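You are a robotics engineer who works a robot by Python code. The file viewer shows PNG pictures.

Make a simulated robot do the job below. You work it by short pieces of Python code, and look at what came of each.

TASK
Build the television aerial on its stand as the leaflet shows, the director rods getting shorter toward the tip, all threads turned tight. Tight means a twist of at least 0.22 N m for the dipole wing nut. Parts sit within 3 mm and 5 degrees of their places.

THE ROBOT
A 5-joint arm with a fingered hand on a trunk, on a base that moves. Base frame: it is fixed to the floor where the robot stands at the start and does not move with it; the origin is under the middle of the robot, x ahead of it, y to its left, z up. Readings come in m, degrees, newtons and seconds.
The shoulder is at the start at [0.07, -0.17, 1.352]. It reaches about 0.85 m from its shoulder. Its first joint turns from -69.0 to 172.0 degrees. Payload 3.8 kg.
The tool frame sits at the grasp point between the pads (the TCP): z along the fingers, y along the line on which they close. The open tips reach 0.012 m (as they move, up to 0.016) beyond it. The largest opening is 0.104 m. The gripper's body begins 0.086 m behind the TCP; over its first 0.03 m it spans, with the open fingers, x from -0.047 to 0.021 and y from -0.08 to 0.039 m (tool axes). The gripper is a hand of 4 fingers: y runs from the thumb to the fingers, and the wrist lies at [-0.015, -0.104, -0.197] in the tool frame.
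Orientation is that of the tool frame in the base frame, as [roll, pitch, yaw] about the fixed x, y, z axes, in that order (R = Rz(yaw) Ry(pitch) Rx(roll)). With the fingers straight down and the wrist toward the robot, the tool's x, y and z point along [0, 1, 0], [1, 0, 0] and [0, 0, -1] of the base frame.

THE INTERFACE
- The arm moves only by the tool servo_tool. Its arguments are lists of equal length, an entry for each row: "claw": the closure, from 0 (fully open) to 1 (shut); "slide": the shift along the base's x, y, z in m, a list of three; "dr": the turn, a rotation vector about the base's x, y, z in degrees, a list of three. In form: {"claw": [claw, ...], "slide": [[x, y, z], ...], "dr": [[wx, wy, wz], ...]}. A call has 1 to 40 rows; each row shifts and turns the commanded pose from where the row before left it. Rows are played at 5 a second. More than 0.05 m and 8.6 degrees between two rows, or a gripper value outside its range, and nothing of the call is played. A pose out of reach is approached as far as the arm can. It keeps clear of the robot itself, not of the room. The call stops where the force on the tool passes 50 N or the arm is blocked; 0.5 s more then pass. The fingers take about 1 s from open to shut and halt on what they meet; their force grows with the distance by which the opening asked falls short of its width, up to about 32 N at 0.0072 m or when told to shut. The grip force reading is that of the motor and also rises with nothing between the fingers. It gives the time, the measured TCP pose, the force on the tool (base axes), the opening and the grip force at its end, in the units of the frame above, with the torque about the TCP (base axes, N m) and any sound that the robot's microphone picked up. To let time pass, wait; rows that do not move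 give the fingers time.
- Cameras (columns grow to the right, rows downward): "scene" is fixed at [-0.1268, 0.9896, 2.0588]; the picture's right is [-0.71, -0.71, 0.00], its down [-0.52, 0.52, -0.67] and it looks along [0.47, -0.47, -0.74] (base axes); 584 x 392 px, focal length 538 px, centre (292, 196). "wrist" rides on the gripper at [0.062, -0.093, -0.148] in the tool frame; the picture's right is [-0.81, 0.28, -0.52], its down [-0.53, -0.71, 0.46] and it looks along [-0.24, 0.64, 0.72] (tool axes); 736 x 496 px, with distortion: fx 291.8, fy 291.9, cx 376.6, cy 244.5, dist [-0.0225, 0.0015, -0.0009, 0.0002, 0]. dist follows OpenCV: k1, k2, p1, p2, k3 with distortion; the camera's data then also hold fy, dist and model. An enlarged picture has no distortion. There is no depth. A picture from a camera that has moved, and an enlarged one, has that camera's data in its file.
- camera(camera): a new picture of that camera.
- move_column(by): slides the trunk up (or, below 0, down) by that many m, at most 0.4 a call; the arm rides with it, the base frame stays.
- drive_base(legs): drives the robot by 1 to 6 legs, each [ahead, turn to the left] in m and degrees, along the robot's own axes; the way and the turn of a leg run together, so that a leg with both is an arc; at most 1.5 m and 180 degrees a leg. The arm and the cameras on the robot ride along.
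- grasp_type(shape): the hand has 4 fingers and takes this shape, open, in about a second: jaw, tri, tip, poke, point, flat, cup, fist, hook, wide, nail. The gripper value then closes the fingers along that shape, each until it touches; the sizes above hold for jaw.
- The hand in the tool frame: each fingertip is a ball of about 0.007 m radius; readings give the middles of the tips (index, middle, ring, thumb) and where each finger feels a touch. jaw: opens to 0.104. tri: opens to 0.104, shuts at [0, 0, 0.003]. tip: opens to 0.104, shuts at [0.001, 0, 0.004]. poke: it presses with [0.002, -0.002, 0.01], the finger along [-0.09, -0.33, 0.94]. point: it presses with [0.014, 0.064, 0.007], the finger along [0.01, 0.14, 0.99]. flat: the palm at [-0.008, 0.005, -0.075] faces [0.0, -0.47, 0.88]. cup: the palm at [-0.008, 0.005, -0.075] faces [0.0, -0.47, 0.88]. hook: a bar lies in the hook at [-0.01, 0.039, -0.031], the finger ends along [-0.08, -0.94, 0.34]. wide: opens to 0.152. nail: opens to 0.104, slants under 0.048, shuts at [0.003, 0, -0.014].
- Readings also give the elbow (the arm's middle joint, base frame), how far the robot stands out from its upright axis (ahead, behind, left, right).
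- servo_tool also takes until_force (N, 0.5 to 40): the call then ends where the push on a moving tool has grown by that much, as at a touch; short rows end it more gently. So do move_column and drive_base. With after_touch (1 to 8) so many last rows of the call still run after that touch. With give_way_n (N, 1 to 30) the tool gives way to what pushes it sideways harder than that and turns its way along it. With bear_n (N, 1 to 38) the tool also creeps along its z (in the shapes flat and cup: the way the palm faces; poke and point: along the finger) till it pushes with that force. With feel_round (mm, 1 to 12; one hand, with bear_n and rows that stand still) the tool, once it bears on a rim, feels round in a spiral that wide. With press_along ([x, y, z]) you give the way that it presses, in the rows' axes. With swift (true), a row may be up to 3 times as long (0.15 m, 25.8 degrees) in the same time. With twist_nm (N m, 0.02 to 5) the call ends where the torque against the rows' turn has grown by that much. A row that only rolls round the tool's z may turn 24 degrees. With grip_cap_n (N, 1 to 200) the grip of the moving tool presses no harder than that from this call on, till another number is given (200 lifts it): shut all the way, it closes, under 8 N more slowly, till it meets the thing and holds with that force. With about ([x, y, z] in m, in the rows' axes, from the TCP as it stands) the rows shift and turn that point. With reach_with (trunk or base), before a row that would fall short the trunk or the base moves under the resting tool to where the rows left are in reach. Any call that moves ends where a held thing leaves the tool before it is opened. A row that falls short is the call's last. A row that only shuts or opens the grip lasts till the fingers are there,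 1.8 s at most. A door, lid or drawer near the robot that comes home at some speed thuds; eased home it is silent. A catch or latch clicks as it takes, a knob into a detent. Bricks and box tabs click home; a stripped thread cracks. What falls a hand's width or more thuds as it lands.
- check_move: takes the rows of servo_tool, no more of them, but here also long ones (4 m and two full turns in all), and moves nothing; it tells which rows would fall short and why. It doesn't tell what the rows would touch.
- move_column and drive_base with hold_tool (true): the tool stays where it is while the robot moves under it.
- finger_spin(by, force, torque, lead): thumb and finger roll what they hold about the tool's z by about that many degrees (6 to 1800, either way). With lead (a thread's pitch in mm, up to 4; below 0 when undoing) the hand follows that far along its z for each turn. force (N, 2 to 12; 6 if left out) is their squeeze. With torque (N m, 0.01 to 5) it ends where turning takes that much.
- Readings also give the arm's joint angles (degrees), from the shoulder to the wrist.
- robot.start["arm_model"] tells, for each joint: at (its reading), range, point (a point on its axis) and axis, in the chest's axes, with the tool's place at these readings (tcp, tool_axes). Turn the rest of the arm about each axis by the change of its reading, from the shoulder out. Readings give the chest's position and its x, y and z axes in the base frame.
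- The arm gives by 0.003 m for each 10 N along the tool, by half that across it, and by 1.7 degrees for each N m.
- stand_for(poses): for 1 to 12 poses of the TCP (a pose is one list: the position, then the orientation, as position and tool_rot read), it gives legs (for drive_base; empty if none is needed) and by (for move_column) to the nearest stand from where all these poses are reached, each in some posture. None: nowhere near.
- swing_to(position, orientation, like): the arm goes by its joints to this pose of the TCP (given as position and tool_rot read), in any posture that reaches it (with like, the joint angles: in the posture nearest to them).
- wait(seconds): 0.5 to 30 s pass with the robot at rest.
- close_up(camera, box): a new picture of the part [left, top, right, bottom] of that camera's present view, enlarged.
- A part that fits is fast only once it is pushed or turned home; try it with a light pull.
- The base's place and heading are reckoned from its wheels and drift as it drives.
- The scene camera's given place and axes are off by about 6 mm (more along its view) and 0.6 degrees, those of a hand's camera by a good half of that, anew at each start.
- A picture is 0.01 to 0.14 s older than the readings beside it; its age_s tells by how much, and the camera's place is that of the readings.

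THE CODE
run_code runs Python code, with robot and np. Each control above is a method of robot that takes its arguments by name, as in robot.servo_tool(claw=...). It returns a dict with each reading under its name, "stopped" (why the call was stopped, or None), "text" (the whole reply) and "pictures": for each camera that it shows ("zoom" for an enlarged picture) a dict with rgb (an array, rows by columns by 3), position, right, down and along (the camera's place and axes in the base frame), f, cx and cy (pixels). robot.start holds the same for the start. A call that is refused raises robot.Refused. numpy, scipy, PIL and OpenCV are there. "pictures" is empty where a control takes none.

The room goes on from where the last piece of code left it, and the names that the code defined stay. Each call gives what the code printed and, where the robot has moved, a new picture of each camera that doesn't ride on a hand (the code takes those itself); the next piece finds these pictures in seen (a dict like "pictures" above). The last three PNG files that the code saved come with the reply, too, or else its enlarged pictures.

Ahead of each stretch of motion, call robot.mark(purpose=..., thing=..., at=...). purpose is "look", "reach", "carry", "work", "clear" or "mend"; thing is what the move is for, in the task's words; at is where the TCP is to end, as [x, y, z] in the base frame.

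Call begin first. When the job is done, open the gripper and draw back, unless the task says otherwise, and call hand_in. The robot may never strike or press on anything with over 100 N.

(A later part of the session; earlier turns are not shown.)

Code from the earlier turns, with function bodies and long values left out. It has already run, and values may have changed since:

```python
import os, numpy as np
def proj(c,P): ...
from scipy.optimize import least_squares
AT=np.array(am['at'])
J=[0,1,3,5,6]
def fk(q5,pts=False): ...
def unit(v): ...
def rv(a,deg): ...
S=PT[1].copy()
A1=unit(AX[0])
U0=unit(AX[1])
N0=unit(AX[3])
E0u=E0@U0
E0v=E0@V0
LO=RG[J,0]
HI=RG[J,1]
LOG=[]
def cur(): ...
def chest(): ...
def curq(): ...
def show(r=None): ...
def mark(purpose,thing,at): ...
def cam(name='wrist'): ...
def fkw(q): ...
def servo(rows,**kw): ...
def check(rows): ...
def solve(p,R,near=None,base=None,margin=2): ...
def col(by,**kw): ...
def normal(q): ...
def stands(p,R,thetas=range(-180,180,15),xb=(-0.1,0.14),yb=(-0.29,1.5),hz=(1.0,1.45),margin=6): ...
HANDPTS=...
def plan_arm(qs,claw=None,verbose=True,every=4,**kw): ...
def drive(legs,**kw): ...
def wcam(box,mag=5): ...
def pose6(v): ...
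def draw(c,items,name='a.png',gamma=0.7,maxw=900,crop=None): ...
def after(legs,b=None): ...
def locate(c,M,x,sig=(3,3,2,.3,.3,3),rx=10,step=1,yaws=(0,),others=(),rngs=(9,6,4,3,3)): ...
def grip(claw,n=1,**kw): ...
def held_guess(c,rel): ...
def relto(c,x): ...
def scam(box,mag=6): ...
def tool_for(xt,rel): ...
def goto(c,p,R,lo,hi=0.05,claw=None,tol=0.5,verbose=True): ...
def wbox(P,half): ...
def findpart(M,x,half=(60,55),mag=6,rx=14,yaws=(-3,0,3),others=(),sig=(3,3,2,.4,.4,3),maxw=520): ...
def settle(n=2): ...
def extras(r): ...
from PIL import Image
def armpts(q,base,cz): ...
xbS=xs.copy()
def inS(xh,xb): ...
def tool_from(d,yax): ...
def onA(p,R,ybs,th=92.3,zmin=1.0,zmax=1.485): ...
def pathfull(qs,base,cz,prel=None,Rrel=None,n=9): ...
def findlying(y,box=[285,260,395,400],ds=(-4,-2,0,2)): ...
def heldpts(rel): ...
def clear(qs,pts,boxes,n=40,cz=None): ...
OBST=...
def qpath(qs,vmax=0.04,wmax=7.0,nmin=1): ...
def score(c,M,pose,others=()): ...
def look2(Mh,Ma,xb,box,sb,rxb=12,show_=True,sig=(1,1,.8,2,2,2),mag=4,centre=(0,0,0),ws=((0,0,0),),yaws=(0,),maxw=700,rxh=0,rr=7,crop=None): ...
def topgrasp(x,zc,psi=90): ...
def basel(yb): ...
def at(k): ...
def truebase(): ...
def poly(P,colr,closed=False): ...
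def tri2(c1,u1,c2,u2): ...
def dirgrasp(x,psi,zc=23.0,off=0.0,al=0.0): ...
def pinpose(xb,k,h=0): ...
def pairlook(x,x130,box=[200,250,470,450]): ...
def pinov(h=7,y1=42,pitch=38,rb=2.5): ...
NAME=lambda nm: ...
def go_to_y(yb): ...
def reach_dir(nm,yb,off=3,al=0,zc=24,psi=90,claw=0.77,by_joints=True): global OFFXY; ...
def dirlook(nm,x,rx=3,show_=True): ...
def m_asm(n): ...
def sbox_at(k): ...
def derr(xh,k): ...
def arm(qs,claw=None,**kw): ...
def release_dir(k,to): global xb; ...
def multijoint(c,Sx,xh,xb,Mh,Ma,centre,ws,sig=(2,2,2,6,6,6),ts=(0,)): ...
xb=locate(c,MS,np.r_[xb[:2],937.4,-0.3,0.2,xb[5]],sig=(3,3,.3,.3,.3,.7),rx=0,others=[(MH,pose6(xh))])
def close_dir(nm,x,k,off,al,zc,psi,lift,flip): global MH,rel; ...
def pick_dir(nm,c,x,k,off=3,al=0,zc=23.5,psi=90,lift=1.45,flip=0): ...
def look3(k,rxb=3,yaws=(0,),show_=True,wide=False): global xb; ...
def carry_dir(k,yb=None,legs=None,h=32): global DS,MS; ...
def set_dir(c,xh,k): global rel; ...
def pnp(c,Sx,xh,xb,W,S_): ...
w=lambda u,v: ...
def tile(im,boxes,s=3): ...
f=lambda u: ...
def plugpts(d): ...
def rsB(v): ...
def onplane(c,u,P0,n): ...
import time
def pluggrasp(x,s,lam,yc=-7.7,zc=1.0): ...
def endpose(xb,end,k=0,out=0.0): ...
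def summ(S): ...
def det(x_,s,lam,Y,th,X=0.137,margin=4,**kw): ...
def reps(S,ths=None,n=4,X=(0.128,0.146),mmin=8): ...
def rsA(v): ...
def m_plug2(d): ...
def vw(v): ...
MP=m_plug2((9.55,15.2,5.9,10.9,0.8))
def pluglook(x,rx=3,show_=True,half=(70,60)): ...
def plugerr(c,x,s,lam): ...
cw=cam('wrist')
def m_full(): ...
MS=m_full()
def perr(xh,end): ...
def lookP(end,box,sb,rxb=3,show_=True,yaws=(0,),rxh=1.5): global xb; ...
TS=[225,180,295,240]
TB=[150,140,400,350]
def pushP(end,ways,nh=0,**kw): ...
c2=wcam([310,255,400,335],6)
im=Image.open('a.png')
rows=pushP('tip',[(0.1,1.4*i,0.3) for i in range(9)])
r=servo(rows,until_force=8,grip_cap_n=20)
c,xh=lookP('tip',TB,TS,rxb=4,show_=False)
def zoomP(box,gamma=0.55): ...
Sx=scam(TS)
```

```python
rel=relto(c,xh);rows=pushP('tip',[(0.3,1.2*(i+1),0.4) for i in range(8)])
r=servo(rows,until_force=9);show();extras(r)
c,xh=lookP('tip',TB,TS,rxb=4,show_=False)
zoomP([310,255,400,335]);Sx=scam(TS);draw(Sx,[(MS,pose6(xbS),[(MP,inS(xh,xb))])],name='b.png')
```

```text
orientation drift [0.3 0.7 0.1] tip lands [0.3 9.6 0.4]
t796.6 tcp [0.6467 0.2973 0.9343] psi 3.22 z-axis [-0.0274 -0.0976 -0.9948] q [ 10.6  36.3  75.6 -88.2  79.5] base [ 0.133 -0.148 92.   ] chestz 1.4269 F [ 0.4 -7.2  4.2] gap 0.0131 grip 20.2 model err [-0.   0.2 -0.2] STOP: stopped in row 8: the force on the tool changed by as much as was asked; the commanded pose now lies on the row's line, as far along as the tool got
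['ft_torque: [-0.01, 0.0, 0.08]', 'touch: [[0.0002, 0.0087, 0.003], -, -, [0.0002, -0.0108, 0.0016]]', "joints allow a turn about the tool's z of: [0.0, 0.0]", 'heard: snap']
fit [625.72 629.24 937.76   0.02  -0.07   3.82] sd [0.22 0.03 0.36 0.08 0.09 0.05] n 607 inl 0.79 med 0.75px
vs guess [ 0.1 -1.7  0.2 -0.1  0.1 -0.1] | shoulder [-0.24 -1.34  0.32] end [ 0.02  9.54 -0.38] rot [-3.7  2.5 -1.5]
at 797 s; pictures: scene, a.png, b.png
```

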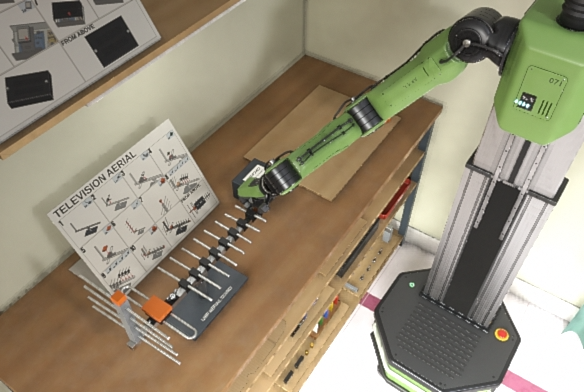

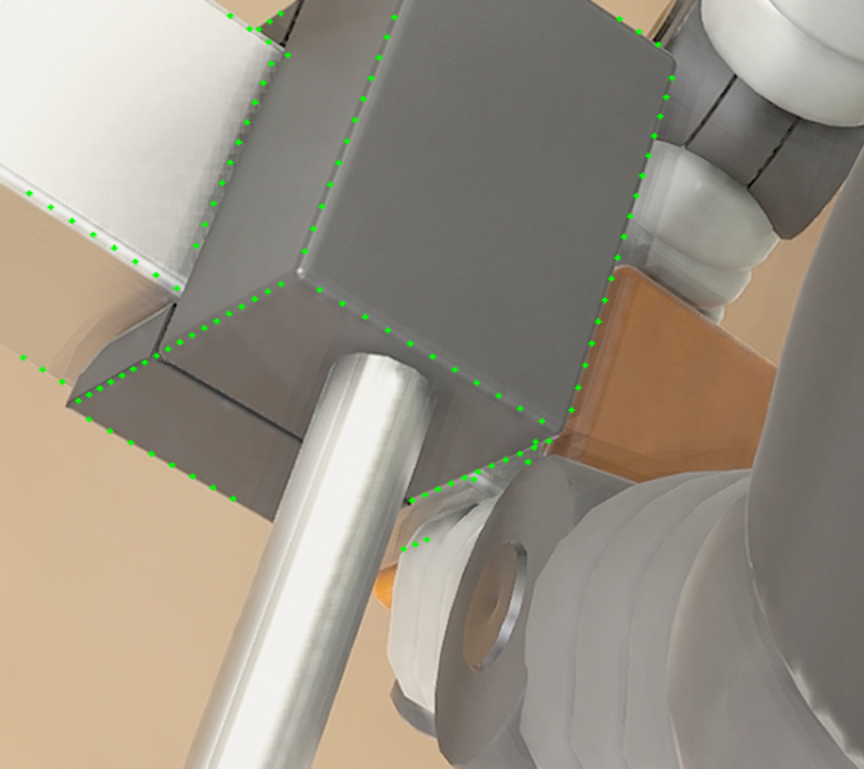

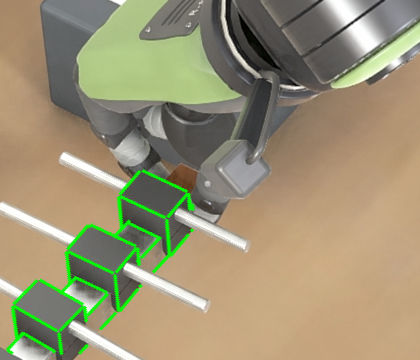

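```python
print(truebase());b0=after([]);xPB=np.array([614.64,-364.24,839.4,0,0,115.35]);GK=dict(yc=-8.0,zc=1.2)
for lam in(24,28,32,38,45):
  for th in(36,40,44,48,52,56):
    s_=det(xPB,-1,lam,b0[1],th,X=b0[0],margin=3,**GK)
    if s_: print(lam,th,s_)
print()
for d in(0.06,0.12,0.18):
  for th in(26,30,34,38,42):
    s_=det(xPB,-1,30,b0[1]+d,th,X=b0[0],margin=3,**GK)
    if s_: print('d',d,th,s_)
```

```text
[ 0.1333 -0.1567 89.3529]
24 40 z1.42 [-7, 33, 81, -102, 92] E[0.41, -0.38, 1.13]
24 44 z1.47 [-7, 31, 67, -91, 95] E[0.42, -0.35, 1.18]
28 40 z1.40 [-5, 33, 80, -107, 89] E[0.42, -0.37, 1.11]
28 44 z1.46 [-5, 31, 66, -95, 92] E[0.43, -0.34, 1.17]
32 40 z1.38 [-4, 34, 81, -112, 85] E[0.43, -0.37, 1.1]
32 44 z1.44 [-3, 32, 65, -99, 89] E[0.44, -0.34, 1.15]
38 44 z1.42 [-1, 33, 67, -107, 83] E[0.45, -0.34, 1.13]
38 48 z1.47 [2, 31, 49, -94, 86] E[0.46, -0.3, 1.18]
45 48 z1.43 [3, 33, 52, -104, 80] E[0.47, -0.3, 1.15]
45 52 z1.47 [7, 32, 34, -91, 82] E[0.49, -0.25, 1.19]

d 0.06 34 z1.37 [-4, 36, 83, -108, 81] E[0.41, -0.35, 1.09]
d 0.06 38 z1.43 [-5, 34, 69, -97, 85] E[0.42, -0.32, 1.15]
d 0.06 42 z1.48 [-3, 33, 55, -86, 88] E[0.43, -0.29, 1.19]
d 0.12 30 z1.38 [-3, 38, 78, -102, 77] E[0.4, -0.31, 1.11]
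d 0.12 34 z1.43 [-4, 37, 65, -91, 81] E[0.41, -0.29, 1.16]
d 0.12 38 z1.47 [-2, 35, 51, -81, 83] E[0.43, -0.26, 1.19]
d 0.18 26 z1.37 [-1, 40, 72, -95, 72] E[0.39, -0.28, 1.11]
d 0.18 30 z1.42 [-2, 39, 60, -85, 76] E[0.41, -0.25, 1.16]
d 0.18 34 z1.46 [0, 38, 47, -76, 78] E[0.43, -0.22, 1.19]
at 797 s; pictures: none, as the robot has not moved
```

```python
mark('clear','end plug for the tip',cur()[0]+[0,-0.015,0.058])
rows=pushP('tip',[(0,-3.5,0.3),(0,-3.6,0.3),(0,-4,0.5),(0,-10,1),(0,-16,1)]);rows['claw']=[1.0,0.8,0.72,0.72,0.72]
r=servo(rows,grip_cap_n=10);extras(r);col(1.486-chest()[0][2]);show()
c=wcam([130,130,400,350],6)
xb=locate(c,MS,np.r_[xb[:2],937.6,0,0,xb[5]],sig=(3,3,.7,.3,.3,.7),rx=4,step=1,others=[(MP,pose6(endpose(xb,'tip',out=1)))],rngs=(12,9,7,5,4,3,3))
xp=locate(c,MP,endpose(xb,'tip',out=1),sig=(.7,1.5,.7,3,3,3),rx=2,step=.5,others=[(MS,pose6(xb))],rngs=(7,5,4,3,3));print([v.round(2) for v in perr(xp,'tip')])
c2=wcam(wbox(xp[:3]/1000,(45,38)),6);draw(c2,[(MS,pose6(xb),[(MP,pose6(xp))]),(MP,pose6(xp),[(MS,pose6(xb))])],gamma=.6);im=Image.open('a.png');im.resize((im.size[0]*2,im.size[1]*2),Image.BICUBIC).save('a.png')
cTip=c;xbTip=xb.copy()
```

```text
orientation drift [-0.5 -1.3 -0.2] tip lands [ -0. -16.   1.]
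['ft_torque: [-0.02, 0.01, 0.0]', "joints allow a turn about the tool's z of: [0.0, 0.0]"]
t799.9 tcp [0.6495 0.2871 0.9914] psi 3.15 z-axis [-0.0032 -0.0996 -0.995 ] q [  7.5  37.3  79.2 -89.   81.3] base [ 0.133 -0.148 92.   ] chestz 1.4831 F [-0.5 -0.3  0.3] gap 0.0315 grip 0.1 model err [-1.8 -0.3  0. ] STOP: None
fit [625.29 629.62 937.29   0.26  -0.04   3.93] sd [0.21 0.03 0.39 0.09 0.09 0.05] n 687 inl 0.77 med 0.71px
fit [647.48 305.12 926.85   1.14   0.64   4.8 ] sd [0.25 0.21 0.58 0.8  0.46 0.57] n 100 inl 0.80 med 0.47px
[array([-0.11, -1.29,  0.02]), array([-0.27,  9.6 ,  0.19]), array([0.87, 0.68, 0.86])]
at 800 s; pictures: scene, a.png
```

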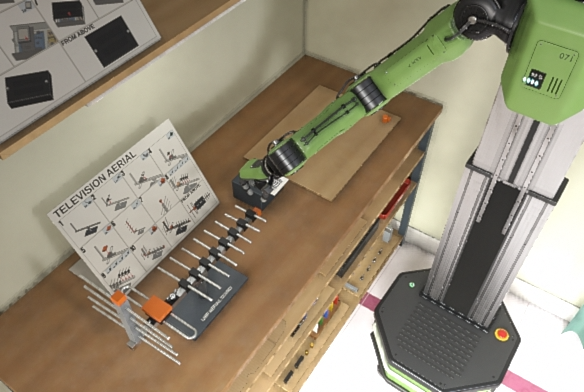

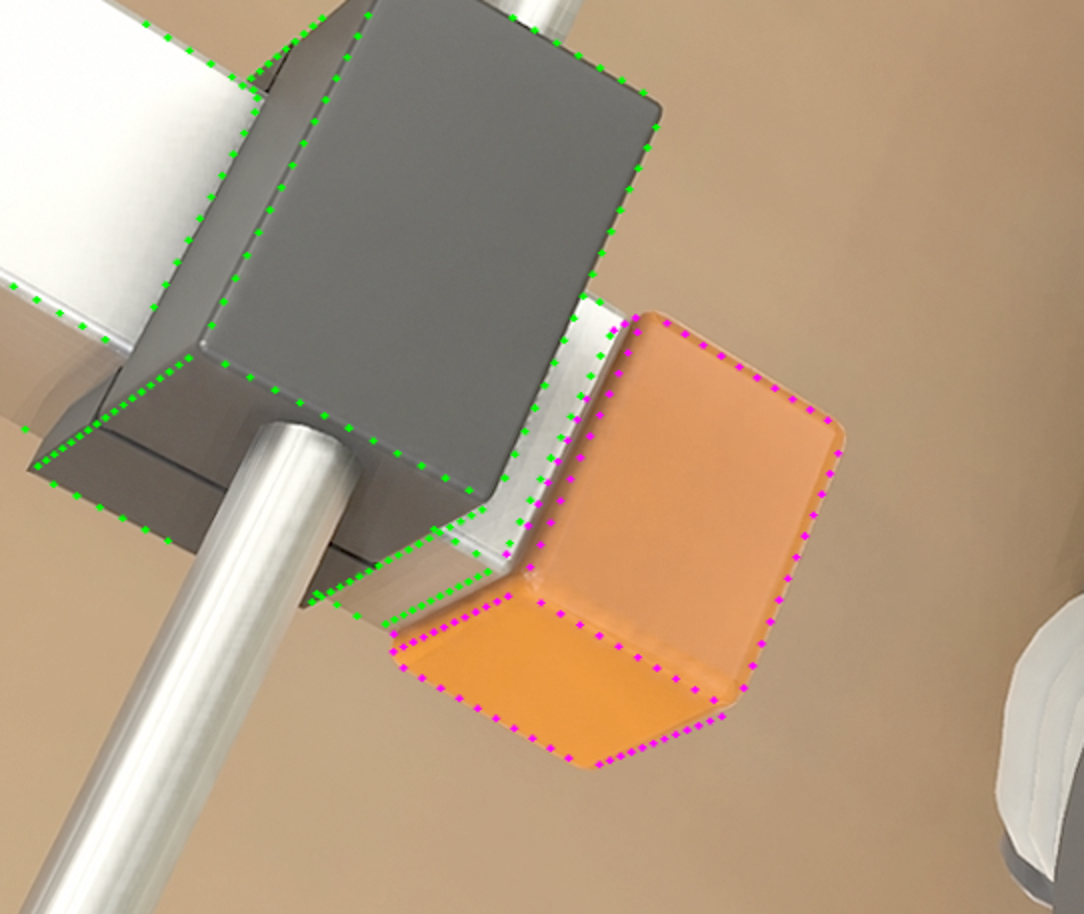

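```python
LAM=30;pp,Rp=pluggrasp(xPB,-1,LAM,**GK);mark('reach','end plug for the rear',pp)
drive([(0,-49.5)]);show()
z,q,E=solve(pp,Rp,near=curq(),margin=3)[0];print(z,q.round(0),chest()[0][2]-z)
cl=clear([curq(),q],HANDPTS,OBST);print(cl.min(),[fkw(curq()+(q-curq())*s_)[0].round(3) for s_ in(0,.33,.66,1)]);assert chest()[0][2]-z>0.035 and cl.min()>0.015
arm([q]);settle(1);show()
c,x=findpart(MP,xPB,half=(70,60),mag=6,rx=16,sig=(3,3,.3,.2,.2,3),maxw=700);print('off map',(x-xPB)[[0,1,5]].round(1))
```

```text
t802.6 tcp [ 0.795  -0.2577  0.9922] psi -46.65 z-axis [-0.0756 -0.0595 -0.9954] q [  7.5  37.3  79.3 -89.1  81.3] base [ 0.139 -0.142 42.2  ] chestz 1.4831 F [0.3 0.5 0. ] gap 0.0315 grip 0.1 model err [-0.2  0.1 -0.3] STOP: None
1.4313115543210513 [  -4.   32.   71. -101.   89.] 0.0517884456789488
0.055958458385829246 [array([ 0.795, -0.258,  0.992]), array([ 0.742, -0.291,  0.951]), array([ 0.685, -0.325,  0.919]), array([ 0.624, -0.36 ,  0.895])]
t805.2 tcp [ 0.6236 -0.3624  0.896 ] psi -64.45 z-axis [-0.4492 -0.2162 -0.8669] q [  -4.8   32.2   71.6 -101.3   89.1] base [ 0.139 -0.142 42.2  ] chestz 1.4831 F [ 0.8 -0.1  1. ] gap 0.0315 grip 0.1 model err [-1.2  0.8 -0.7] STOP: None
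fit [ 618.5  -363.81  839.17   -0.01   -0.01  115.2 ] sd [0.15 0.23 0.26 0.19 0.18 0.32] n 158 inl 0.84 med 0.62px
off map [ 3.9  0.4 -0.1]
at 805 s; pictures: scene, a.png
```

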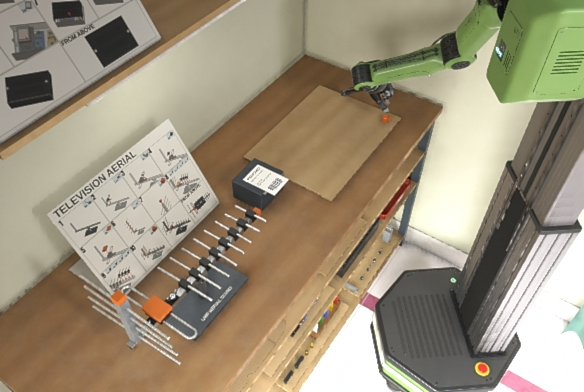

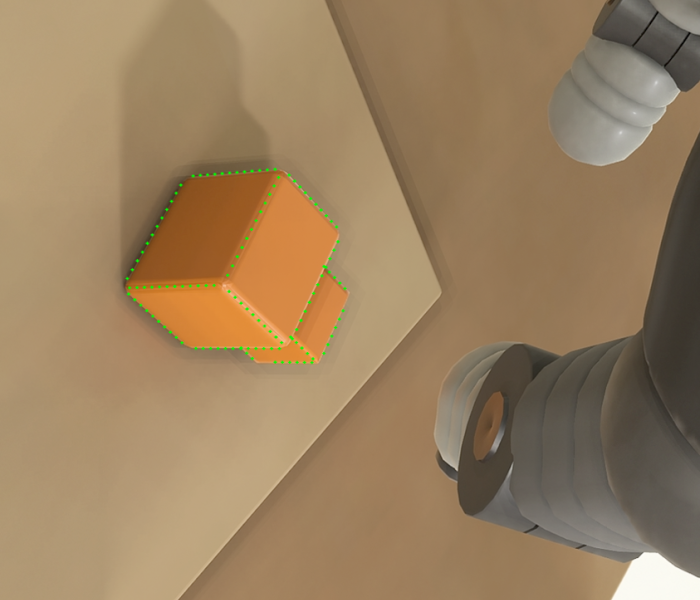

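```python
x[2]=839.4;x[3:5]=0;xB1=x.copy()
pp,Rp=pluggrasp(x,-1,LAM,**GK);h=goto(c,pp,Rp,lo=0.022,hi=0.07);col(-h+0.017);settle(2);show()
c,x=pluglook(x);e,R0_=plugerr(c,x,-1,LAM)
```

```text
goto d [  2.2   1.7 -53. ] rot [ 0.05  0.13 -0.41] dz -0.0 pre 0.0 resid 0.00 q [  -4.   32.   71. -101.   89.] every row is in reach
t807.5 tcp [ 0.6266 -0.3583  0.8612] psi -65.00 z-axis [-0.4504 -0.21   -0.8678] q [  -3.7   32.    70.3 -101.    89. ] base [ 0.139 -0.142 42.2  ] chestz 1.4511 F [ 0.4 -0.7  1.5] gap 0.0315 grip 0.0 model err [-0.6 -0.5  0.9] STOP: None
fit [ 619.32 -360.16  839.32    0.02    0.02  114.66] sd [0.18 0.32 0.28 0.19 0.19 0.46] n 85 inl 0.76 med 0.70px
to go (across, along spigot, up) [  0.4   0.  -16.7] clearance [5.7 4.1] rot [-0.2  0.2 -0.3]
at 808 s; pictures: scene, a.png
```

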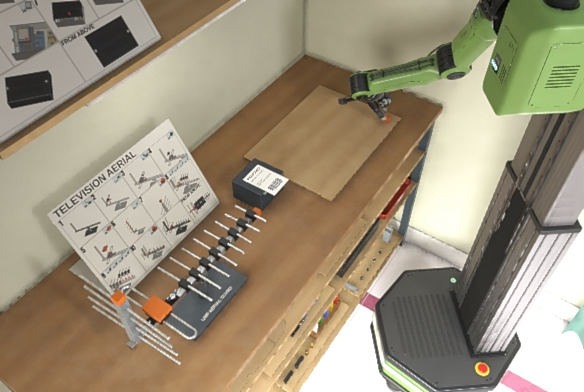

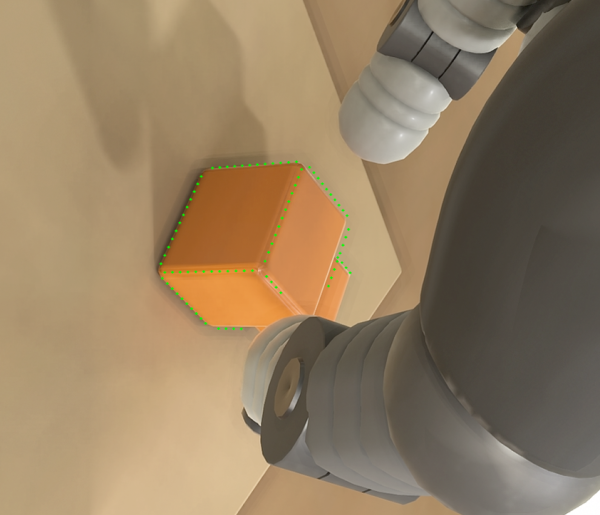

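```python
r=col(e[2]/1000,until_force=3);show();extras(r);x[5]=115.1
c,x=pluglook(x,rx=3,show_=False);e,R0_=plugerr(c,x,-1,LAM);assert abs(e[2])<2.2
x[5]=0.3*x[5]+0.7*115.1;rel=relto(c,x);rel0=rel
r=grip(1.0,2,grip_cap_n=10);extras(r);show();print(LOG[-1]['fingertips'])
assert sum(t is not None for t in LOG[-1].get('touch',[]))>=2 and LOG[-1]['finger_gap']>0.012
c=wcam([300,240,420,350],6);xg=held_guess(c,rel);xh=locate(c,MP,xg,sig=(1,1,.3,1,1,1.5),rx=2,step=.5);print((xh-xg).round(2));draw(c,[(MP,pose6(xh),())],maxw=720)
rel=relto(c,xh);print('head centre in tool',((rel[0]+rel[1]@[0,-0.0077,0])*1000).round(2),'before closing',((rel0[0]+rel0[1]@[0,-0.0077,0])*1000).round(2));print(rel[1].round(3))
```

```text
t809.1 tcp [ 0.6267 -0.3591  0.8448] psi -64.85 z-axis [-0.4507 -0.213  -0.8669] q [  -3.8   32.1   70.5 -101.2   89. ] base [ 0.139 -0.142 42.2  ] chestz 1.4330 F [ 0.4  0.8 -0.1] gap 0.0315 grip 0.1 model err [ 0.4 -0.4  0.1] STOP: None
['ft_torque: [-0.02, -0.02, 0.01]']
fit [ 619.84 -361.52  839.44   -0.01    0.01  116.43] sd [0.19 0.43 0.28 0.19 0.19 0.57] n 62 inl 0.90 med 0.46px
to go (across, along spigot, up) [ 1.9 -0.3 -0.1] clearance [7.2 2.6] rot [-0.1  0.2  1.3]
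['mean force: [0.26, -0.08, 0.3]', 'ft_torque: [0.0, 0.04, -0.04]', 'touch: [[0.0007, 0.0075, 0.0037], -, -, [-0.0001, -0.0121, 0.0023]]', "joints allow a turn about the tool's z of: [0.0, 0.0]"]
t810.8 tcp [ 0.626  -0.359   0.8446] psi -64.85 z-axis [-0.4493 -0.2124 -0.8678] q [  -3.8   32.1   70.6 -101.2   89. ] base [ 0.139 -0.142 42.2  ] chestz 1.4330 F [-0.   0.5  0.5] gap 0.016 grip 10.1 model err [1.3 0.  0.5] STOP: None
[[0.0009, 0.0127, 0.0036], [-0.0093, -0.0027, -0.0531], [-0.0255, -0.007, -0.0618], [0.0, -0.0167, 0.0016]]
fit [ 618.84 -359.08  839.29   -0.16    0.02  115.76] sd [0.19 0.39 0.27 0.55 0.75 0.84] n 53 inl 0.81 med 0.65px
[-0.53  1.88 -0.04 -0.16  0.06  0.27]
head centre in tool [ 0.87 -3.65  4.6 ] before closing [ 0.59 -1.68  4.74]
[[-0.01  -0.867 -0.499]
 [-1.     0.012 -0.001]
 [ 0.007  0.499 -0.867]]
at 811 s; pictures: scene, a.png
```

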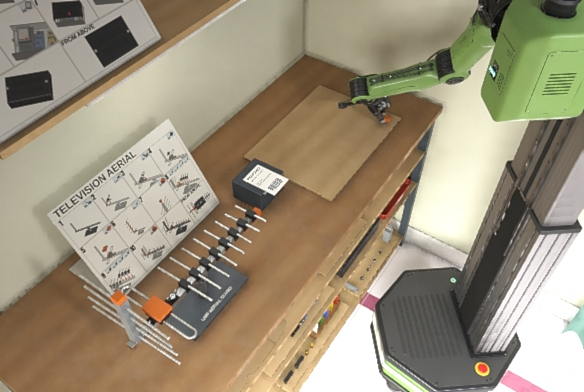

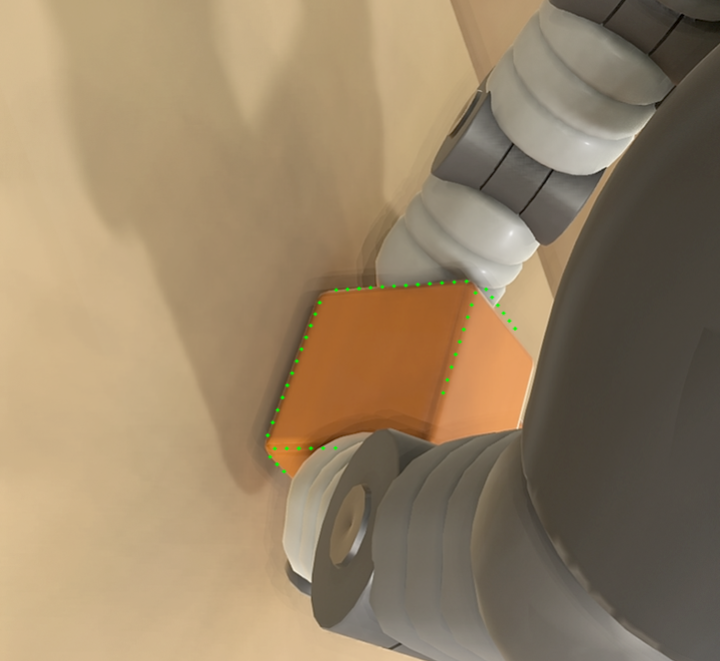

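```python
cB2=c;xg=held_guess(c,rel0)
im=draw(c,[(MP,pose6(xg),())],name=None,gamma=0.6,maxw=2000);print(im.shape)
raw=(255*(c['rgb']/255.)**0.6).astype(np.uint8)
Image.fromarray(np.hstack([im[250:510,250:580],raw[250:510,250:580]])).resize((1650,650),Image.BICUBIC).save('a.png')
```

```text
(662, 721, 3)
at 811 s; pictures: a.png
```

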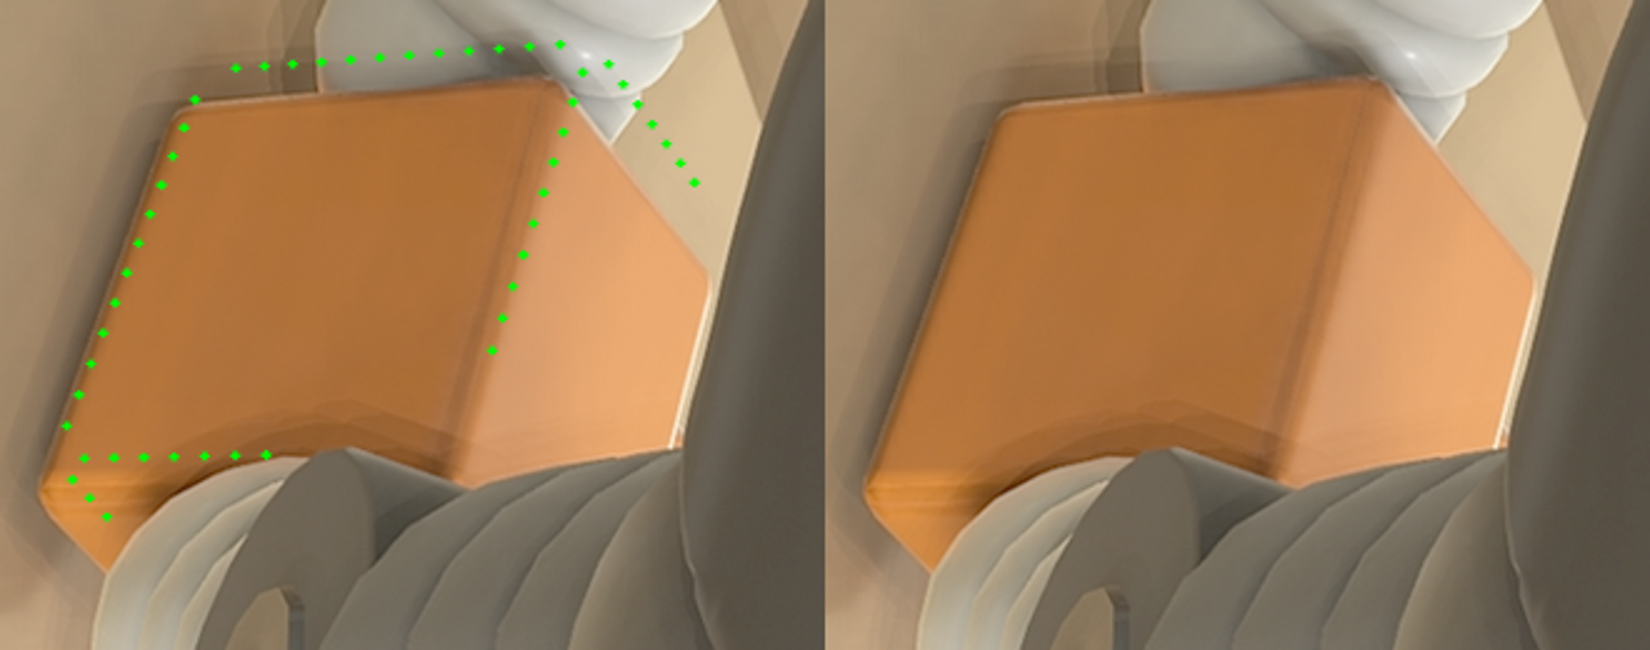

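```python
print(c['tool'][0],cur()[0],fkw(curq())[0])
g=lambda u:(np.array(u,float)+.5)/2.5-.5+[250,250]
# silhouette lines of the head as marked: (two image points, model edge)
a,l=9.62,15.35
LN=[(((172,118),(42,478)),((-a,-l,-a),(a,-l,-a))),(((200,102),(530,77)),((-a,-l,-a),(-a,-l,a))),(((570,92),(704,266)),((-a,-l,a),(-a,0,a))),(((709,295),(670,445)),((-a,0,a),(a,0,a))),(((48,510),(106,570)),((a,-l,-a),(a,0,-a))),(((545,135),(462,450)),((-a,-l,a),(a,-l,a))),(((70,490),(150,490)),((a,-l,-a),(a,-l,a)))]
def lres(x,c=c):
    P_,R_=pose6(x);o=[]
    for k,((u1,u2),(p1,p2)) in enumerate(LN):
        A_,B_=proj(c,P_+R_@np.array(p1)/1000),proj(c,P_+R_@np.array(p2)/1000);n=unit(np.array([A_[1]-B_[1],B_[0]-A_[0]]));w=1 if k<5 else .35
        o+=[w*(g(u1)-A_)@n,w*(g(u2)-A_)@n]
    return np.array(o)
def hc(x):
    r_=relto(c,x);return (r_[0]+r_[1]@[0,-0.0077,0])*1000
for nm,pri in[('free',lambda x:[0]),('z',lambda x:[(x[2]-839.45)/.05]),('y',lambda x:[(hc(x)[1]+2.1)/.05])]:
    s=least_squares(lambda x:np.r_[lres(x),pri(x),x[3]/.5,x[4]/.5,(x[5]-115.2)/1.5],xh);print(nm,s.x.round(2),hc(s.x).round(2),lres(s.x).round(1),round(s.cost,1))
```

```text
[ 0.6287 -0.3584  0.8437] [ 0.626  -0.359   0.8446] [ 0.6273 -0.359   0.8451]
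free [ 616.61 -363.77  835.51   -0.46   -0.56  117.19] [-0.76 -0.53  9.84] [-0.3 -0.4  0.1 -0.4 -0.2 -0.2  0.7  0.6  0.3  0.7 -0.7 -2.2 -0.7 -0.5] 5.8
z [ 619.18 -358.75  839.32   -0.16   -1.24  116.14] [ 1.25 -3.85  4.35] [-2.7 -3.6  1.4  3.1  4.8  3.5  6.3  6.4 -4.9 -5.   0.  -1.4 -1.5 -1.1] 107.8
y [ 617.7  -361.52  837.07   -0.77   -0.84  116.69] [ 0.13 -2.04  7.48] [-1.5 -2.1  0.6  0.3  1.7  0.4  2.8  2.7 -2.3 -2.3 -0.2 -1.7 -1.1 -0.8] 24.2
at 811 s; pictures: none, as the robot has not moved
```

```python
s=least_squares(lambda x:np.r_[lres(x),(hc(x)[1]+2.2)/.05,x[3]/.15,x[4]/.15,(x[5]-115.4)/.5],xh);xh=s.x;rel=relto(c,xh);relB=rel;print(xh.round(2),hc(xh).round(2))
xb[2]=937.6;xb[3:5]=0;print(xb,truebase())
pt,Rt=tool_for(endpose(xb,'rear',out=8),rel);print(pt,Rt.round(2))
S_=stands(pt,Rt,thetas=range(10,101,10),xb=(0.04,0.135),yb=(0.3,1.5),hz=(1.0,1.43),margin=14)
# clearance of forearm and wrist from the reflector rods
RODS=np.array([pose6(xb)[0]+pose6(xb)[1]@np.array([x_,122,z_])/1000 for x_ in np.linspace(-130,130,14) for z_ in(20,60,100,140)]+[pose6(xb)[0]+pose6(xb)[1]@np.array([0,122,z_])/1000 for z_ in(160,180)])
def segd(P,a_,b_):
    t=np.clip((P-a_)@(b_-a_)/((b_-a_)@(b_-a_)),0,1);return np.linalg.norm(P-a_-t[:,None]*(b_-a_),axis=1).min()
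Wp=pt+Rt@[-0.015,-0.104,-0.197];print('wrist',Wp)
for th in sorted(set(S_[:,0])):
    s_=S_[S_[:,0]==th];last=[]
    for r_ in s_[np.argsort(s_[:,2])]:
        if any(abs(r_[2]-l_[2])<0.07 and abs(r_[1]-l_[1])<0.045 for l_ in last) or r_[8]<0: continue
        last.append(r_);n=normal(r_[4:9])[0]
        print('th%d X%.3f Y%.2f z%.2f'%tuple(r_[:4]),r_[4:9].round(0).astype(int).tolist(),'E',r_[9:12].round(2).tolist(),'rods %.3f'%segd(RODS,r_[9:12],Wp))
```

```text
[ 617.75 -361.35  837.23   -0.09   -0.17  116.37] [ 0.2  -2.13  7.36]
[625.2919 629.6157 937.6      0.       0.       3.93  ] [ 0.1332 -0.1539 39.4068]
[0.6162 0.7935 0.9351] [[-0.04  1.    0.03]
 [ 0.87  0.05 -0.5 ]
 [-0.5   0.   -0.87]]
wrist [0.508  0.8736 1.1132]
th10 X0.131 Y1.09 z1.28 [-3, 35, 128, -92, 10] E [0.28, 0.74, 1.0] rods 0.104
th10 X0.082 Y1.10 z1.28 [5, 33, 118, -89, 4] E [0.27, 0.77, 1.0] rods 0.113
th10 X0.134 Y1.16 z1.38 [-14, 41, 110, -66, 19] E [0.24, 0.78, 1.13] rods 0.124
th10 X0.080 Y1.17 z1.41 [-3, 35, 96, -60, 10] E [0.23, 0.82, 1.13] rods 0.131
th20 X0.091 Y1.03 z1.26 [-1, 39, 128, -100, 18] E [0.31, 0.7, 1.0] rods 0.085
th20 X0.043 Y1.03 z1.27 [6, 37, 118, -95, 13] E [0.29, 0.73, 1.0] rods 0.097
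th20 X0.117 Y1.10 z1.36 [-21, 49, 118, -76, 35] E [0.28, 0.7, 1.14] rods 0.104
th20 X0.048 Y1.11 z1.38 [-7, 42, 102, -69, 22] E [0.25, 0.76, 1.13] rods 0.118
th20 X0.095 Y1.17 z1.43 [-21, 49, 98, -56, 35] E [0.26, 0.77, 1.21] rods 0.127
th20 X0.129 Y1.24 z1.39 [-49, 79, 102, -47, 73] E [0.34, 0.78, 1.32] rods 0.134
th20 X0.129 Y1.31 z1.43 [-41, 68, 84, -31, 60] E [0.3, 0.86, 1.31] rods 0.135
th20 X0.124 Y1.38 z1.40 [-46, 75, 72, -17, 68] E [0.32, 0.92, 1.32] rods 0.135
th20 X0.112 Y1.45 z1.36 [-51, 82, 58, -2, 77] E [0.33, 1.0, 1.3] rods 0.135
th30 X0.045 Y0.97 z1.28 [-1, 43, 122, -101, 26] E [0.33, 0.67, 1.03] rods 0.072
th30 X0.094 Y0.98 z1.29 [-12, 46, 130, -101, 35] E [0.35, 0.65, 1.05] rods 0.061
th30 X0.043 Y1.04 z1.38 [-15, 48, 108, -77, 37] E [0.29, 0.7, 1.15] rods 0.101
th30 X0.123 Y1.05 z1.36 [-34, 59, 124, -81, 56] E [0.35, 0.65, 1.2] rods 0.091
th30 X0.071 Y1.11 z1.42 [-29, 55, 102, -62, 51] E [0.3, 0.72, 1.24] rods 0.119
th30 X0.118 Y1.12 z1.39 [-49, 73, 114, -65, 76] E [0.38, 0.7, 1.3] rods 0.121
th30 X0.081 Y1.19 z1.43 [-42, 66, 94, -47, 66] E [0.32, 0.78, 1.31] rods 0.133
th30 X0.071 Y1.26 z1.43 [-47, 71, 82, -34, 73] E [0.33, 0.84, 1.33] rods 0.135
th30 X0.066 Y1.34 z1.42 [-48, 72, 68, -19, 75] E [0.32, 0.91, 1.33] rods 0.135
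th30 X0.062 Y1.41 z1.38 [-51, 76, 54, -5, 79] E [0.33, 0.99, 1.31] rods 0.135
th30 X0.112 Y1.43 z1.43 [-40, 64, 42, 4, 64] E [0.35, 1.02, 1.3] rods 0.135
th40 X0.050 Y0.92 z1.31 [-11, 47, 122, -101, 41] E [0.36, 0.63, 1.08] rods 0.054
th40 X0.101 Y0.94 z1.32 [-23, 51, 130, -101, 51] E [0.39, 0.61, 1.11] rods 0.050
th40 X0.055 Y0.99 z1.39 [-26, 53, 112, -81, 54] E [0.34, 0.65, 1.19] rods 0.091
th40 X0.109 Y1.01 z1.38 [-41, 62, 122, -83, 69] E [0.4, 0.64, 1.24] rods 0.095
th40 X0.062 Y1.06 z1.42 [-38, 60, 104, -66, 66] E [0.35, 0.7, 1.27] rods 0.116
th40 X0.058 Y1.14 z1.43 [-52, 71, 96, -52, 83] E [0.37, 0.76, 1.34] rods 0.133
th40 X0.042 Y1.38 z1.43 [-44, 64, 40, 1, 73] E [0.34, 1.01, 1.3] rods 0.135
th40 X0.091 Y1.44 z1.43 [-37, 59, 20, 17, 65] E [0.38, 1.07, 1.27] rods 0.135
th40 X0.045 Y1.45 z1.34 [-51, 70, 24, 19, 82] E [0.36, 1.08, 1.24] rods 0.135
th50 X0.045 Y0.86 z1.34 [-16, 48, 118, -100, 52] E [0.39, 0.61, 1.12] rods 0.051
th50 X0.093 Y0.89 z1.35 [-28, 52, 126, -101, 62] E [0.43, 0.6, 1.15] rods 0.056
th50 X0.042 Y0.93 z1.41 [-29, 52, 108, -82, 63] E [0.38, 0.64, 1.22] rods 0.091
th50 X0.134 Y0.96 z1.38 [-51, 64, 128, -90, 85] E [0.48, 0.63, 1.26] rods 0.098
th50 X0.088 Y0.96 z1.41 [-43, 59, 116, -82, 76] E [0.42, 0.64, 1.26] rods 0.101
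th60 X0.040 Y0.79 z1.37 [-17, 47, 112, -101, 59] E [0.42, 0.6, 1.14] rods 0.053
th60 X0.086 Y0.82 z1.38 [-29, 50, 120, -101, 69] E [0.45, 0.6, 1.17] rods 0.063
th60 X0.132 Y0.87 z1.38 [-44, 55, 128, -100, 82] E [0.5, 0.61, 1.22] rods 0.081
th60 X0.081 Y0.90 z1.43 [-42, 54, 112, -85, 80] E [0.45, 0.64, 1.26] rods 0.100
th70 X0.041 Y0.71 z1.40 [-16, 45, 104, -100, 65] E [0.44, 0.6, 1.16] rods 0.060
th70 X0.092 Y0.76 z1.41 [-30, 47, 114, -101, 76] E [0.48, 0.6, 1.2] rods 0.073
th70 X0.121 Y0.84 z1.43 [-46, 51, 118, -94, 88] E [0.51, 0.63, 1.26] rods 0.096
th80 X0.040 Y0.61 z1.42 [-9, 43, 92, -100, 67] E [0.45, 0.6, 1.17] rods 0.063
th90 X0.041 Y0.49 z1.42 [3, 43, 76, -100, 67] E [0.44, 0.6, 1.17] rods 0.063
th100 X0.043 Y0.36 z1.37 [18, 47, 58, -99, 62] E [0.42, 0.6, 1.16] rods 0.059
th100 X0.093 Y0.40 z1.42 [9, 42, 66, -101, 70] E [0.46, 0.6, 1.18] rods 0.065
at 811 s; pictures: none, as the robot has not moved
```

```python
for th,X,Y in[(30,.10,1.08),(35,.10,1.06),(40,.10,1.02),(45,.09,1.0),(50,.09,.96)]:
    o=[]
    for dx,dy,dt in[(0,0,0),(.025,0,0),(-.025,0,0),(0,.025,0),(0,-.025,0),(0,0,2),(0,0,-2)]:
        s_=[s for s in solve(pt,Rt,base=[X+dx,Y+dy,th+dt],margin=3) if s[1][4]>0 and s[0]>1.2];o.append('%.2f/%d'%(s_[0][0],s_[0][1][0]) if s_ else '--')
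    print(th,X,Y,o)
```

```text
30 0.1 1.08 ['1.39/-33', '1.37/-40', '1.40/-26', '1.40/-37', '1.37/-29', '1.39/-37', '1.38/-29']
35 0.1 1.06 ['1.39/-39', '1.38/-47', '1.40/-33', '1.40/-45', '1.38/-35', '1.40/-44', '1.38/-35']
40 0.1 1.02 ['1.39/-41', '1.37/-48', '1.40/-35', '1.40/-47', '1.37/-36', '1.40/-45', '1.38/-37']
45 0.09 1.0 ['1.40/-43', '1.39/-49', '1.42/-37', '1.41/-48', '1.39/-38', '1.41/-46', '1.40/-40']
50 0.09 0.96 ['1.41/-43', '1.39/-48', '1.42/-38', '1.41/-48', '1.39/-38', '1.41/-45', '1.40/-40']
at 811 s; pictures: none, as the robot has not moved
```

```python
def elbow_rel(q):
    d=np.array(q)-AT[J];R1=rv(A1,d[0]);u=R1@U0;R2=rv(u,d[1])@R1
    return S+R2@(E0u*U0+E0v*np.cross(N0,U0))
qq=curq();print(elbow_rel(qq),armpts(qq,(0,0,0),0)[3])
HP=np.array([[0,.02,.013],[0,-.025,.013],[.02,.05,-.05],[-.04,.05,-.05],[-.047,.04,-.1],[.021,.04,-.1],[-.047,-.08,-.11],[.021,-.08,-.11],[.02,-.05,-.05],[.085,-.093,-.148],[.07,-.11,-.17],[.06,-.07,-.135],[-.02,0,.015]])
def body(q,base,cz):
    C=rv([0,0,1],base[2]);c0=np.array([base[0],base[1],cz]);p,R=fk(q);p=C@p+c0;R=C@R;W=p+R@[-0.015,-0.104,-0.197];E=C@elbow_rel(q)+c0;Sh=C@S+c0
    t=np.linspace(0,1,6)[:,None]
    return np.vstack([p+HP@R.T,E+(W-E)*t,Sh+(E-Sh)*t]),np.r_[np.zeros(len(HP)),np.full(6,.05),np.full(6,.065)]
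BX=np.array([((.45,-.62,0),(1.1,2.2,.83)),((.655,.07,.8),(.87,.21,.9)),((.52,.28,.8),(.75,.79,.975)),((.47,.72,.9),(.76,.765,1.087)),((.595,.72,.9),(.64,.775,1.125)),((.8,.2,.8),(1.1,.72,1.11)),((-1,-1,0),(2,-.6,3)),((1.02,-1,0),(2,3,3)),((.83,-1,1.33),(1.1,3,1.7))])
def gap(q,base,cz,skip=()):
    P,r_=body(q,base,cz);B_=np.delete(BX,skip,0);d=np.linalg.norm(np.maximum(np.maximum(B_[None,:,0]-P[:,None],P[:,None]-B_[None,:,1]),0),axis=2)-r_[:,None];return d.min()
bF=np.array([0.09,1.0,45]);b0=after([]);ph,Rh=tool_for(endpose(xb,'rear',out=55),rel)
zH,qH,_=[s for s in solve(ph,Rh,base=bF,margin=3) if s[1][4]>0][0];print(zH,qH.round(0),gap(qH,bF,1.48))
hd=np.degrees(np.arctan2(bF[1]-b0[1],bF[0]-b0[0]));dist=np.hypot(*(bF-b0)[:2]);print(hd,dist)
def route(qt):
    g1=min(gap(curq()+(qt-curq())*s_,b0,1.485) for s_ in np.linspace(0,1,8))
    g2=min(gap(qt,[b0[0],b0[1],t],1.485) for t in np.linspace(b0[2],hd,5))
    g3=min(gap(qt,[*(b0[:2]+(bF-b0)[:2]*s_),hd],1.485) for s_ in np.linspace(0,1,24))
    g4=min(gap(qt,[bF[0],bF[1],t],1.485) for t in np.linspace(hd,bF[2],6))
    g5=min(gap(qt+(qH-qt)*s_,bF,1.485) for s_ in np.linspace(0,1,8))
    return np.array([g1,g2,g3,g4,g5])
rng=np.random.default_rng(0);cand=[];t0=time.time();q0=curq()
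while time.time()-t0<50:
    qt=(q0+qH)/2+rng.normal(size=5)*[18,18,20,25,20]
    if np.any(qt<LO+12) or np.any(qt>HI-12): continue
    if gap(qt,[.1,.45,hd],1.485)<0.04 or gap(qt,[.1,.7,hd],1.485)<0.04: continue
    g_=route(qt)
    if g_[1:4].min()>0.05 and g_[0]>0.04 and g_[4]>0.035: cand.append((np.abs(qt-q0).max()+np.abs(qt-qH).max(),qt,g_))
cand.sort(key=lambda t:t[0])
for t in cand[:8]: print(round(t[0]),t[1].round(0),t[2].round(3),fk(t[1])[0].round(2),fk(t[1])[1][:,2].round(2))
```

```text
[ 0.0805 -0.3498 -0.2889] [ 0.0795 -0.3494 -0.2891]
1.3748991310049923 [-35.  56. 122. -89.  65.] 0.040589372069630314
92.3206426755849 1.1452688502024932
59 [-13.  67.  98. -72.  68.] [0.05  0.05  0.051 0.05  0.041] [ 0.42 -0.64 -0.32] [-0.04 -0.54 -0.84]
72 [-18.  69. 126. -80.  75.] [0.056 0.056 0.056 0.091 0.041] [ 0.43 -0.48 -0.29] [ 0.2  -0.41 -0.89]
74 [   2.   10.   98. -102.  104.] [0.045 0.069 0.054 0.1   0.041] [ 0.41 -0.23 -0.53] [ 0.13  0.44 -0.89]
76 [ -2.  46. 113. -67.  95.] [0.056 0.056 0.06  0.08  0.041] [ 0.53 -0.43 -0.31] [ 0.58  0.04 -0.81]
76 [-17.  70. 129. -83.  73.] [0.054 0.054 0.073 0.087 0.041] [ 0.43 -0.47 -0.27] [ 0.2  -0.44 -0.88]
77 [-15.  60. 122. -64.  82.] [0.056 0.067 0.062 0.104 0.041] [ 0.48 -0.43 -0.31] [ 0.42 -0.13 -0.9 ]
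79 [  3.  11. 105. -92.  81.] [0.05  0.057 0.052 0.147 0.041] [ 0.47 -0.23 -0.48] [ 0.14  0.43 -0.89]
80 [-10.  55. 126. -66.  66.] [0.056 0.064 0.087 0.102 0.041] [ 0.49 -0.4  -0.29] [ 0.42 -0.19 -0.89]
at 811 s; pictures: none, as the robot has not moved
```

```python
bF=np.array([0.065,1.03,40]);zH,qH,_=[s for s in solve(ph,Rh,base=bF,margin=3) if s[1][4]>0][0]
hd=np.degrees(np.arctan2(bF[1]-b0[1],bF[0]-b0[0]));dist=np.hypot(*(bF-b0)[:2]);qt=np.array([-10.,55,124,-66,66]);g_=route(qt);print(zH,qH.round(0),hd,dist,g_.round(3));assert g_[:4].min()>0.05
mark('carry','end plug for the rear',tool_for(endpose(xb,'rear'),rel)[0])
r=col(1.485-chest()[0][2]);assert r['stopped'] is None
arm([qt]);show()
c=wcam([300,240,420,350],6);xg=held_guess(c,rel);draw(c,[(MP,pose6(xg),())],maxw=500,name='c.png')
assert LOG[-1]['finger_gap']>0.012
r=drive([(0,hd-b0[2]),(dist+0.008,0)]);show();print(truebase())
cw=cam('wrist');Image.fromarray(cw['rgb']).save('w.png')
```

```text
1.3800276834914704 [-28.  54. 116. -83.  56.] 93.47807239001763 1.176496584375327 [0.056 0.06  0.081 0.118 0.041]
Traceback (most recent call last):
  File "code334", line 5, in <module>
    arm([qt]);show()
    ~~~^^^^^^
  File "code233", line 3, in arm
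    if len(qs)==1 and claw is None and np.abs(curq()-qs[0]).max()>15: swing(np.array(qs[0],float));return True
                                                                      ~~~~~^^^^^^^^^^^^^^^^^^^^^^^
  File "code25", line 5, in swing
    return upd(robot.swing_to(position=[float(x) for x in B(p)],orientation=[float(x) for x in rpy(RT@R)],like=q7(q)))
               ~~~~~~~~~~~~~~^^^^^^^^^^^^^^^^^^^^^^^^^^^^^^^^^^^^^^^^^^^^^^^^^^^^^^^^^^^^^^^^^^^^^^^^^^^^^^^^^^^^^^^^
Refused: it found no way there; nothing moved
at 812 s; pictures: scene
```

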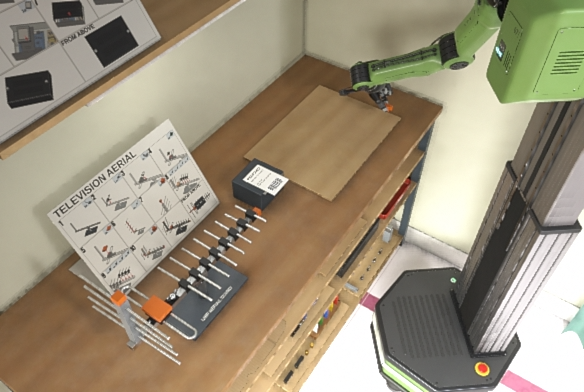

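```python
show()
for qt_ in([-10.,55,124,-66,66],[-15,60,122,-64,82],[-12,58,116,-66,72],[-10,56,114,-62,75]):
    qt_=np.array(qt_,float);rows,ns,Q=plan_arm([qt_],verbose=False,every=3,vmax=0.035,wmax=7.5);print(qt_,len(rows['claw']),ns,check(rows)[:200],route(qt_).round(3))
```

```text
t812.0 tcp [ 0.6265 -0.3603  0.8964] psi -64.85 z-axis [-0.4507 -0.213  -0.8669] q [  -3.9   32.1   70.8 -101.5   89. ] base [ 0.139 -0.142 42.2  ] chestz 1.4835 F [-0.6 -0.1  1. ] gap 0.016 grip 10.3 model err [-0.6  0.9 -0.2] STOP: None
[-10.  55. 124. -66.  66.] 16 0 every row is in reach [0.057 0.06  0.081 0.118 0.041]
[-15.  60. 122. -64.  82.] 15 0 every row is in reach [0.057 0.07  0.066 0.129 0.041]
[-12.  58. 116. -66.  72.] 14 0 every row is in reach [0.057 0.067 0.028 0.109 0.041]
[-10.  56. 114. -62.  75.] 15 0 every row is in reach [0.057 0.063 0.034 0.106 0.041]
at 812 s; pictures: scene
```

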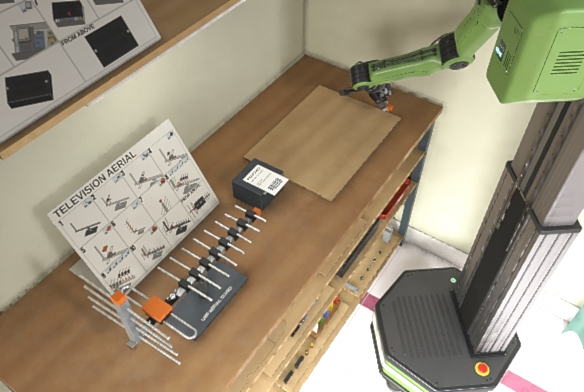

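```python
rows,ns,Q=plan_arm([qt],verbose=False,every=3,vmax=0.035,wmax=7.5);r=servo(rows);show();print('out of reach' in r['text'])
cz=chest()[0][2];qn=curq()
g2=min(gap(qn,[b0[0],b0[1],t],cz) for t in np.linspace(b0[2],hd,5));g3=min(gap(qn,[*(b0[:2]+(bF-b0)[:2]*s_),hd],cz) for s_ in np.linspace(0,1,40));print(g2,g3)
c=wcam([300,240,420,350],6);xg=held_guess(c,rel);draw(c,[(MP,pose6(xg),())],maxw=500,name='c.png')
assert LOG[-1]['finger_gap']>0.012 and min(g2,g3)>0.04
r=drive([(0,hd-b0[2]),(dist+0.008,0)]);show();print(truebase())
cw=cam('wrist');Image.fromarray(cw['rgb']).save('w.png')
```

```text
t815.6 tcp [ 0.7784 -0.1165  1.1896] psi 11.90 z-axis [ 0.43    0.1146 -0.8955] q [ -9.5  54.5 124.2 -66.8  65.1] base [ 0.139 -0.142 42.2  ] chestz 1.4835 F [-0.7  0.7  0.6] gap 0.0159 grip 9.7 model err [-1.  -0.3  0.5] STOP: None
False
0.060089726653269955 0.08046943963778741
t823.8 tcp [0.4312 1.5237 1.1895] psi 63.31 z-axis [ 0.1781  0.4061 -0.8963] q [ -9.6  54.6 124.3 -66.7  65.3] base [ 0.053  1.003 93.8  ] chestz 1.4841 F [ 0.  -0.3  0.5] gap 0.0157 grip 10.5 model err [-0.9 -0.7  0.9] STOP: None
[ 0.1077  0.998  90.8358]
at 824 s; pictures: scene, c.png, w.png
```

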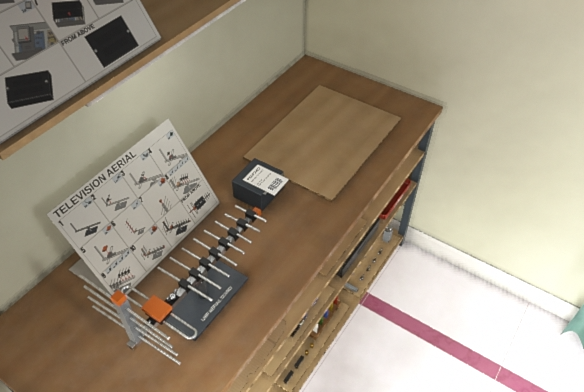

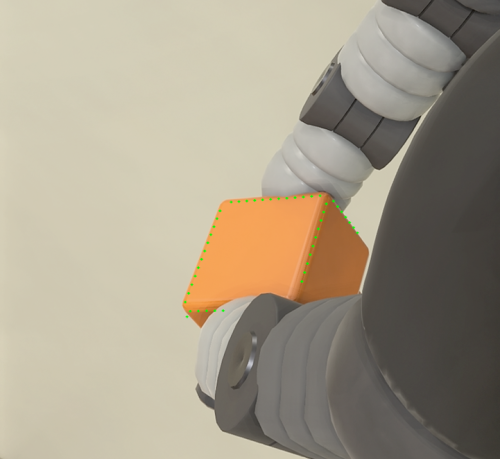

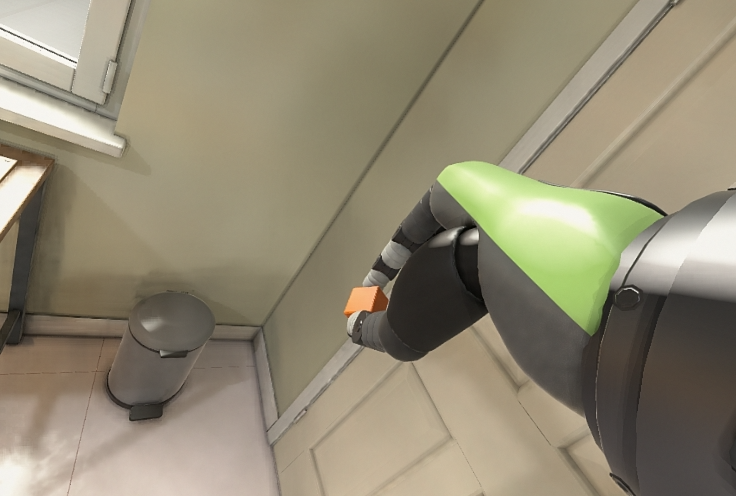

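```python
drive([(0,-54)]);show();b1=after([])
ph,Rh=tool_for(endpose(xb,'rear',out=75),rel)
zH,qH,_=[s for s in solve(ph,Rh,near=curq(),margin=3) if s[1][4]>0][0];cz=chest()[0][2];print(zH,qH.round(0),[round(gap(curq()+(qH-curq())*s_,b1,cz),3) for s_ in np.linspace(0,1,8)])
print([(round(z,3),q.round(0)) for z,q,E in solve(*tool_for(endpose(xb,'rear',out=8),rel),near=curq(),margin=3)])
cw=cam('wrist');Image.fromarray(cw['rgb']).save('w.png')
```

```text
t826.8 tcp [0.6936 0.9885 1.1901] psi 8.25 z-axis [ 0.4361  0.0889 -0.8955] q [ -9.7  54.7 124.4 -66.7  65.5] base [ 0.054  1.006 38.6  ] chestz 1.4843 F [-0.8  0.1  0.9] gap 0.0156 grip 9.7 model err [-0.6  1.   1.2] STOP: None
1.3226799885534215 [-14.  48. 122. -97.  42.] [np.float64(0.13), np.float64(0.143), np.float64(0.149), np.float64(0.14), np.float64(0.117), np.float64(0.097), np.float64(0.078), np.float64(0.061)]
[(np.float64(1.393), array([-26.,  53., 110., -78.,  53.]))]
at 827 s; pictures: scene, w.png
```

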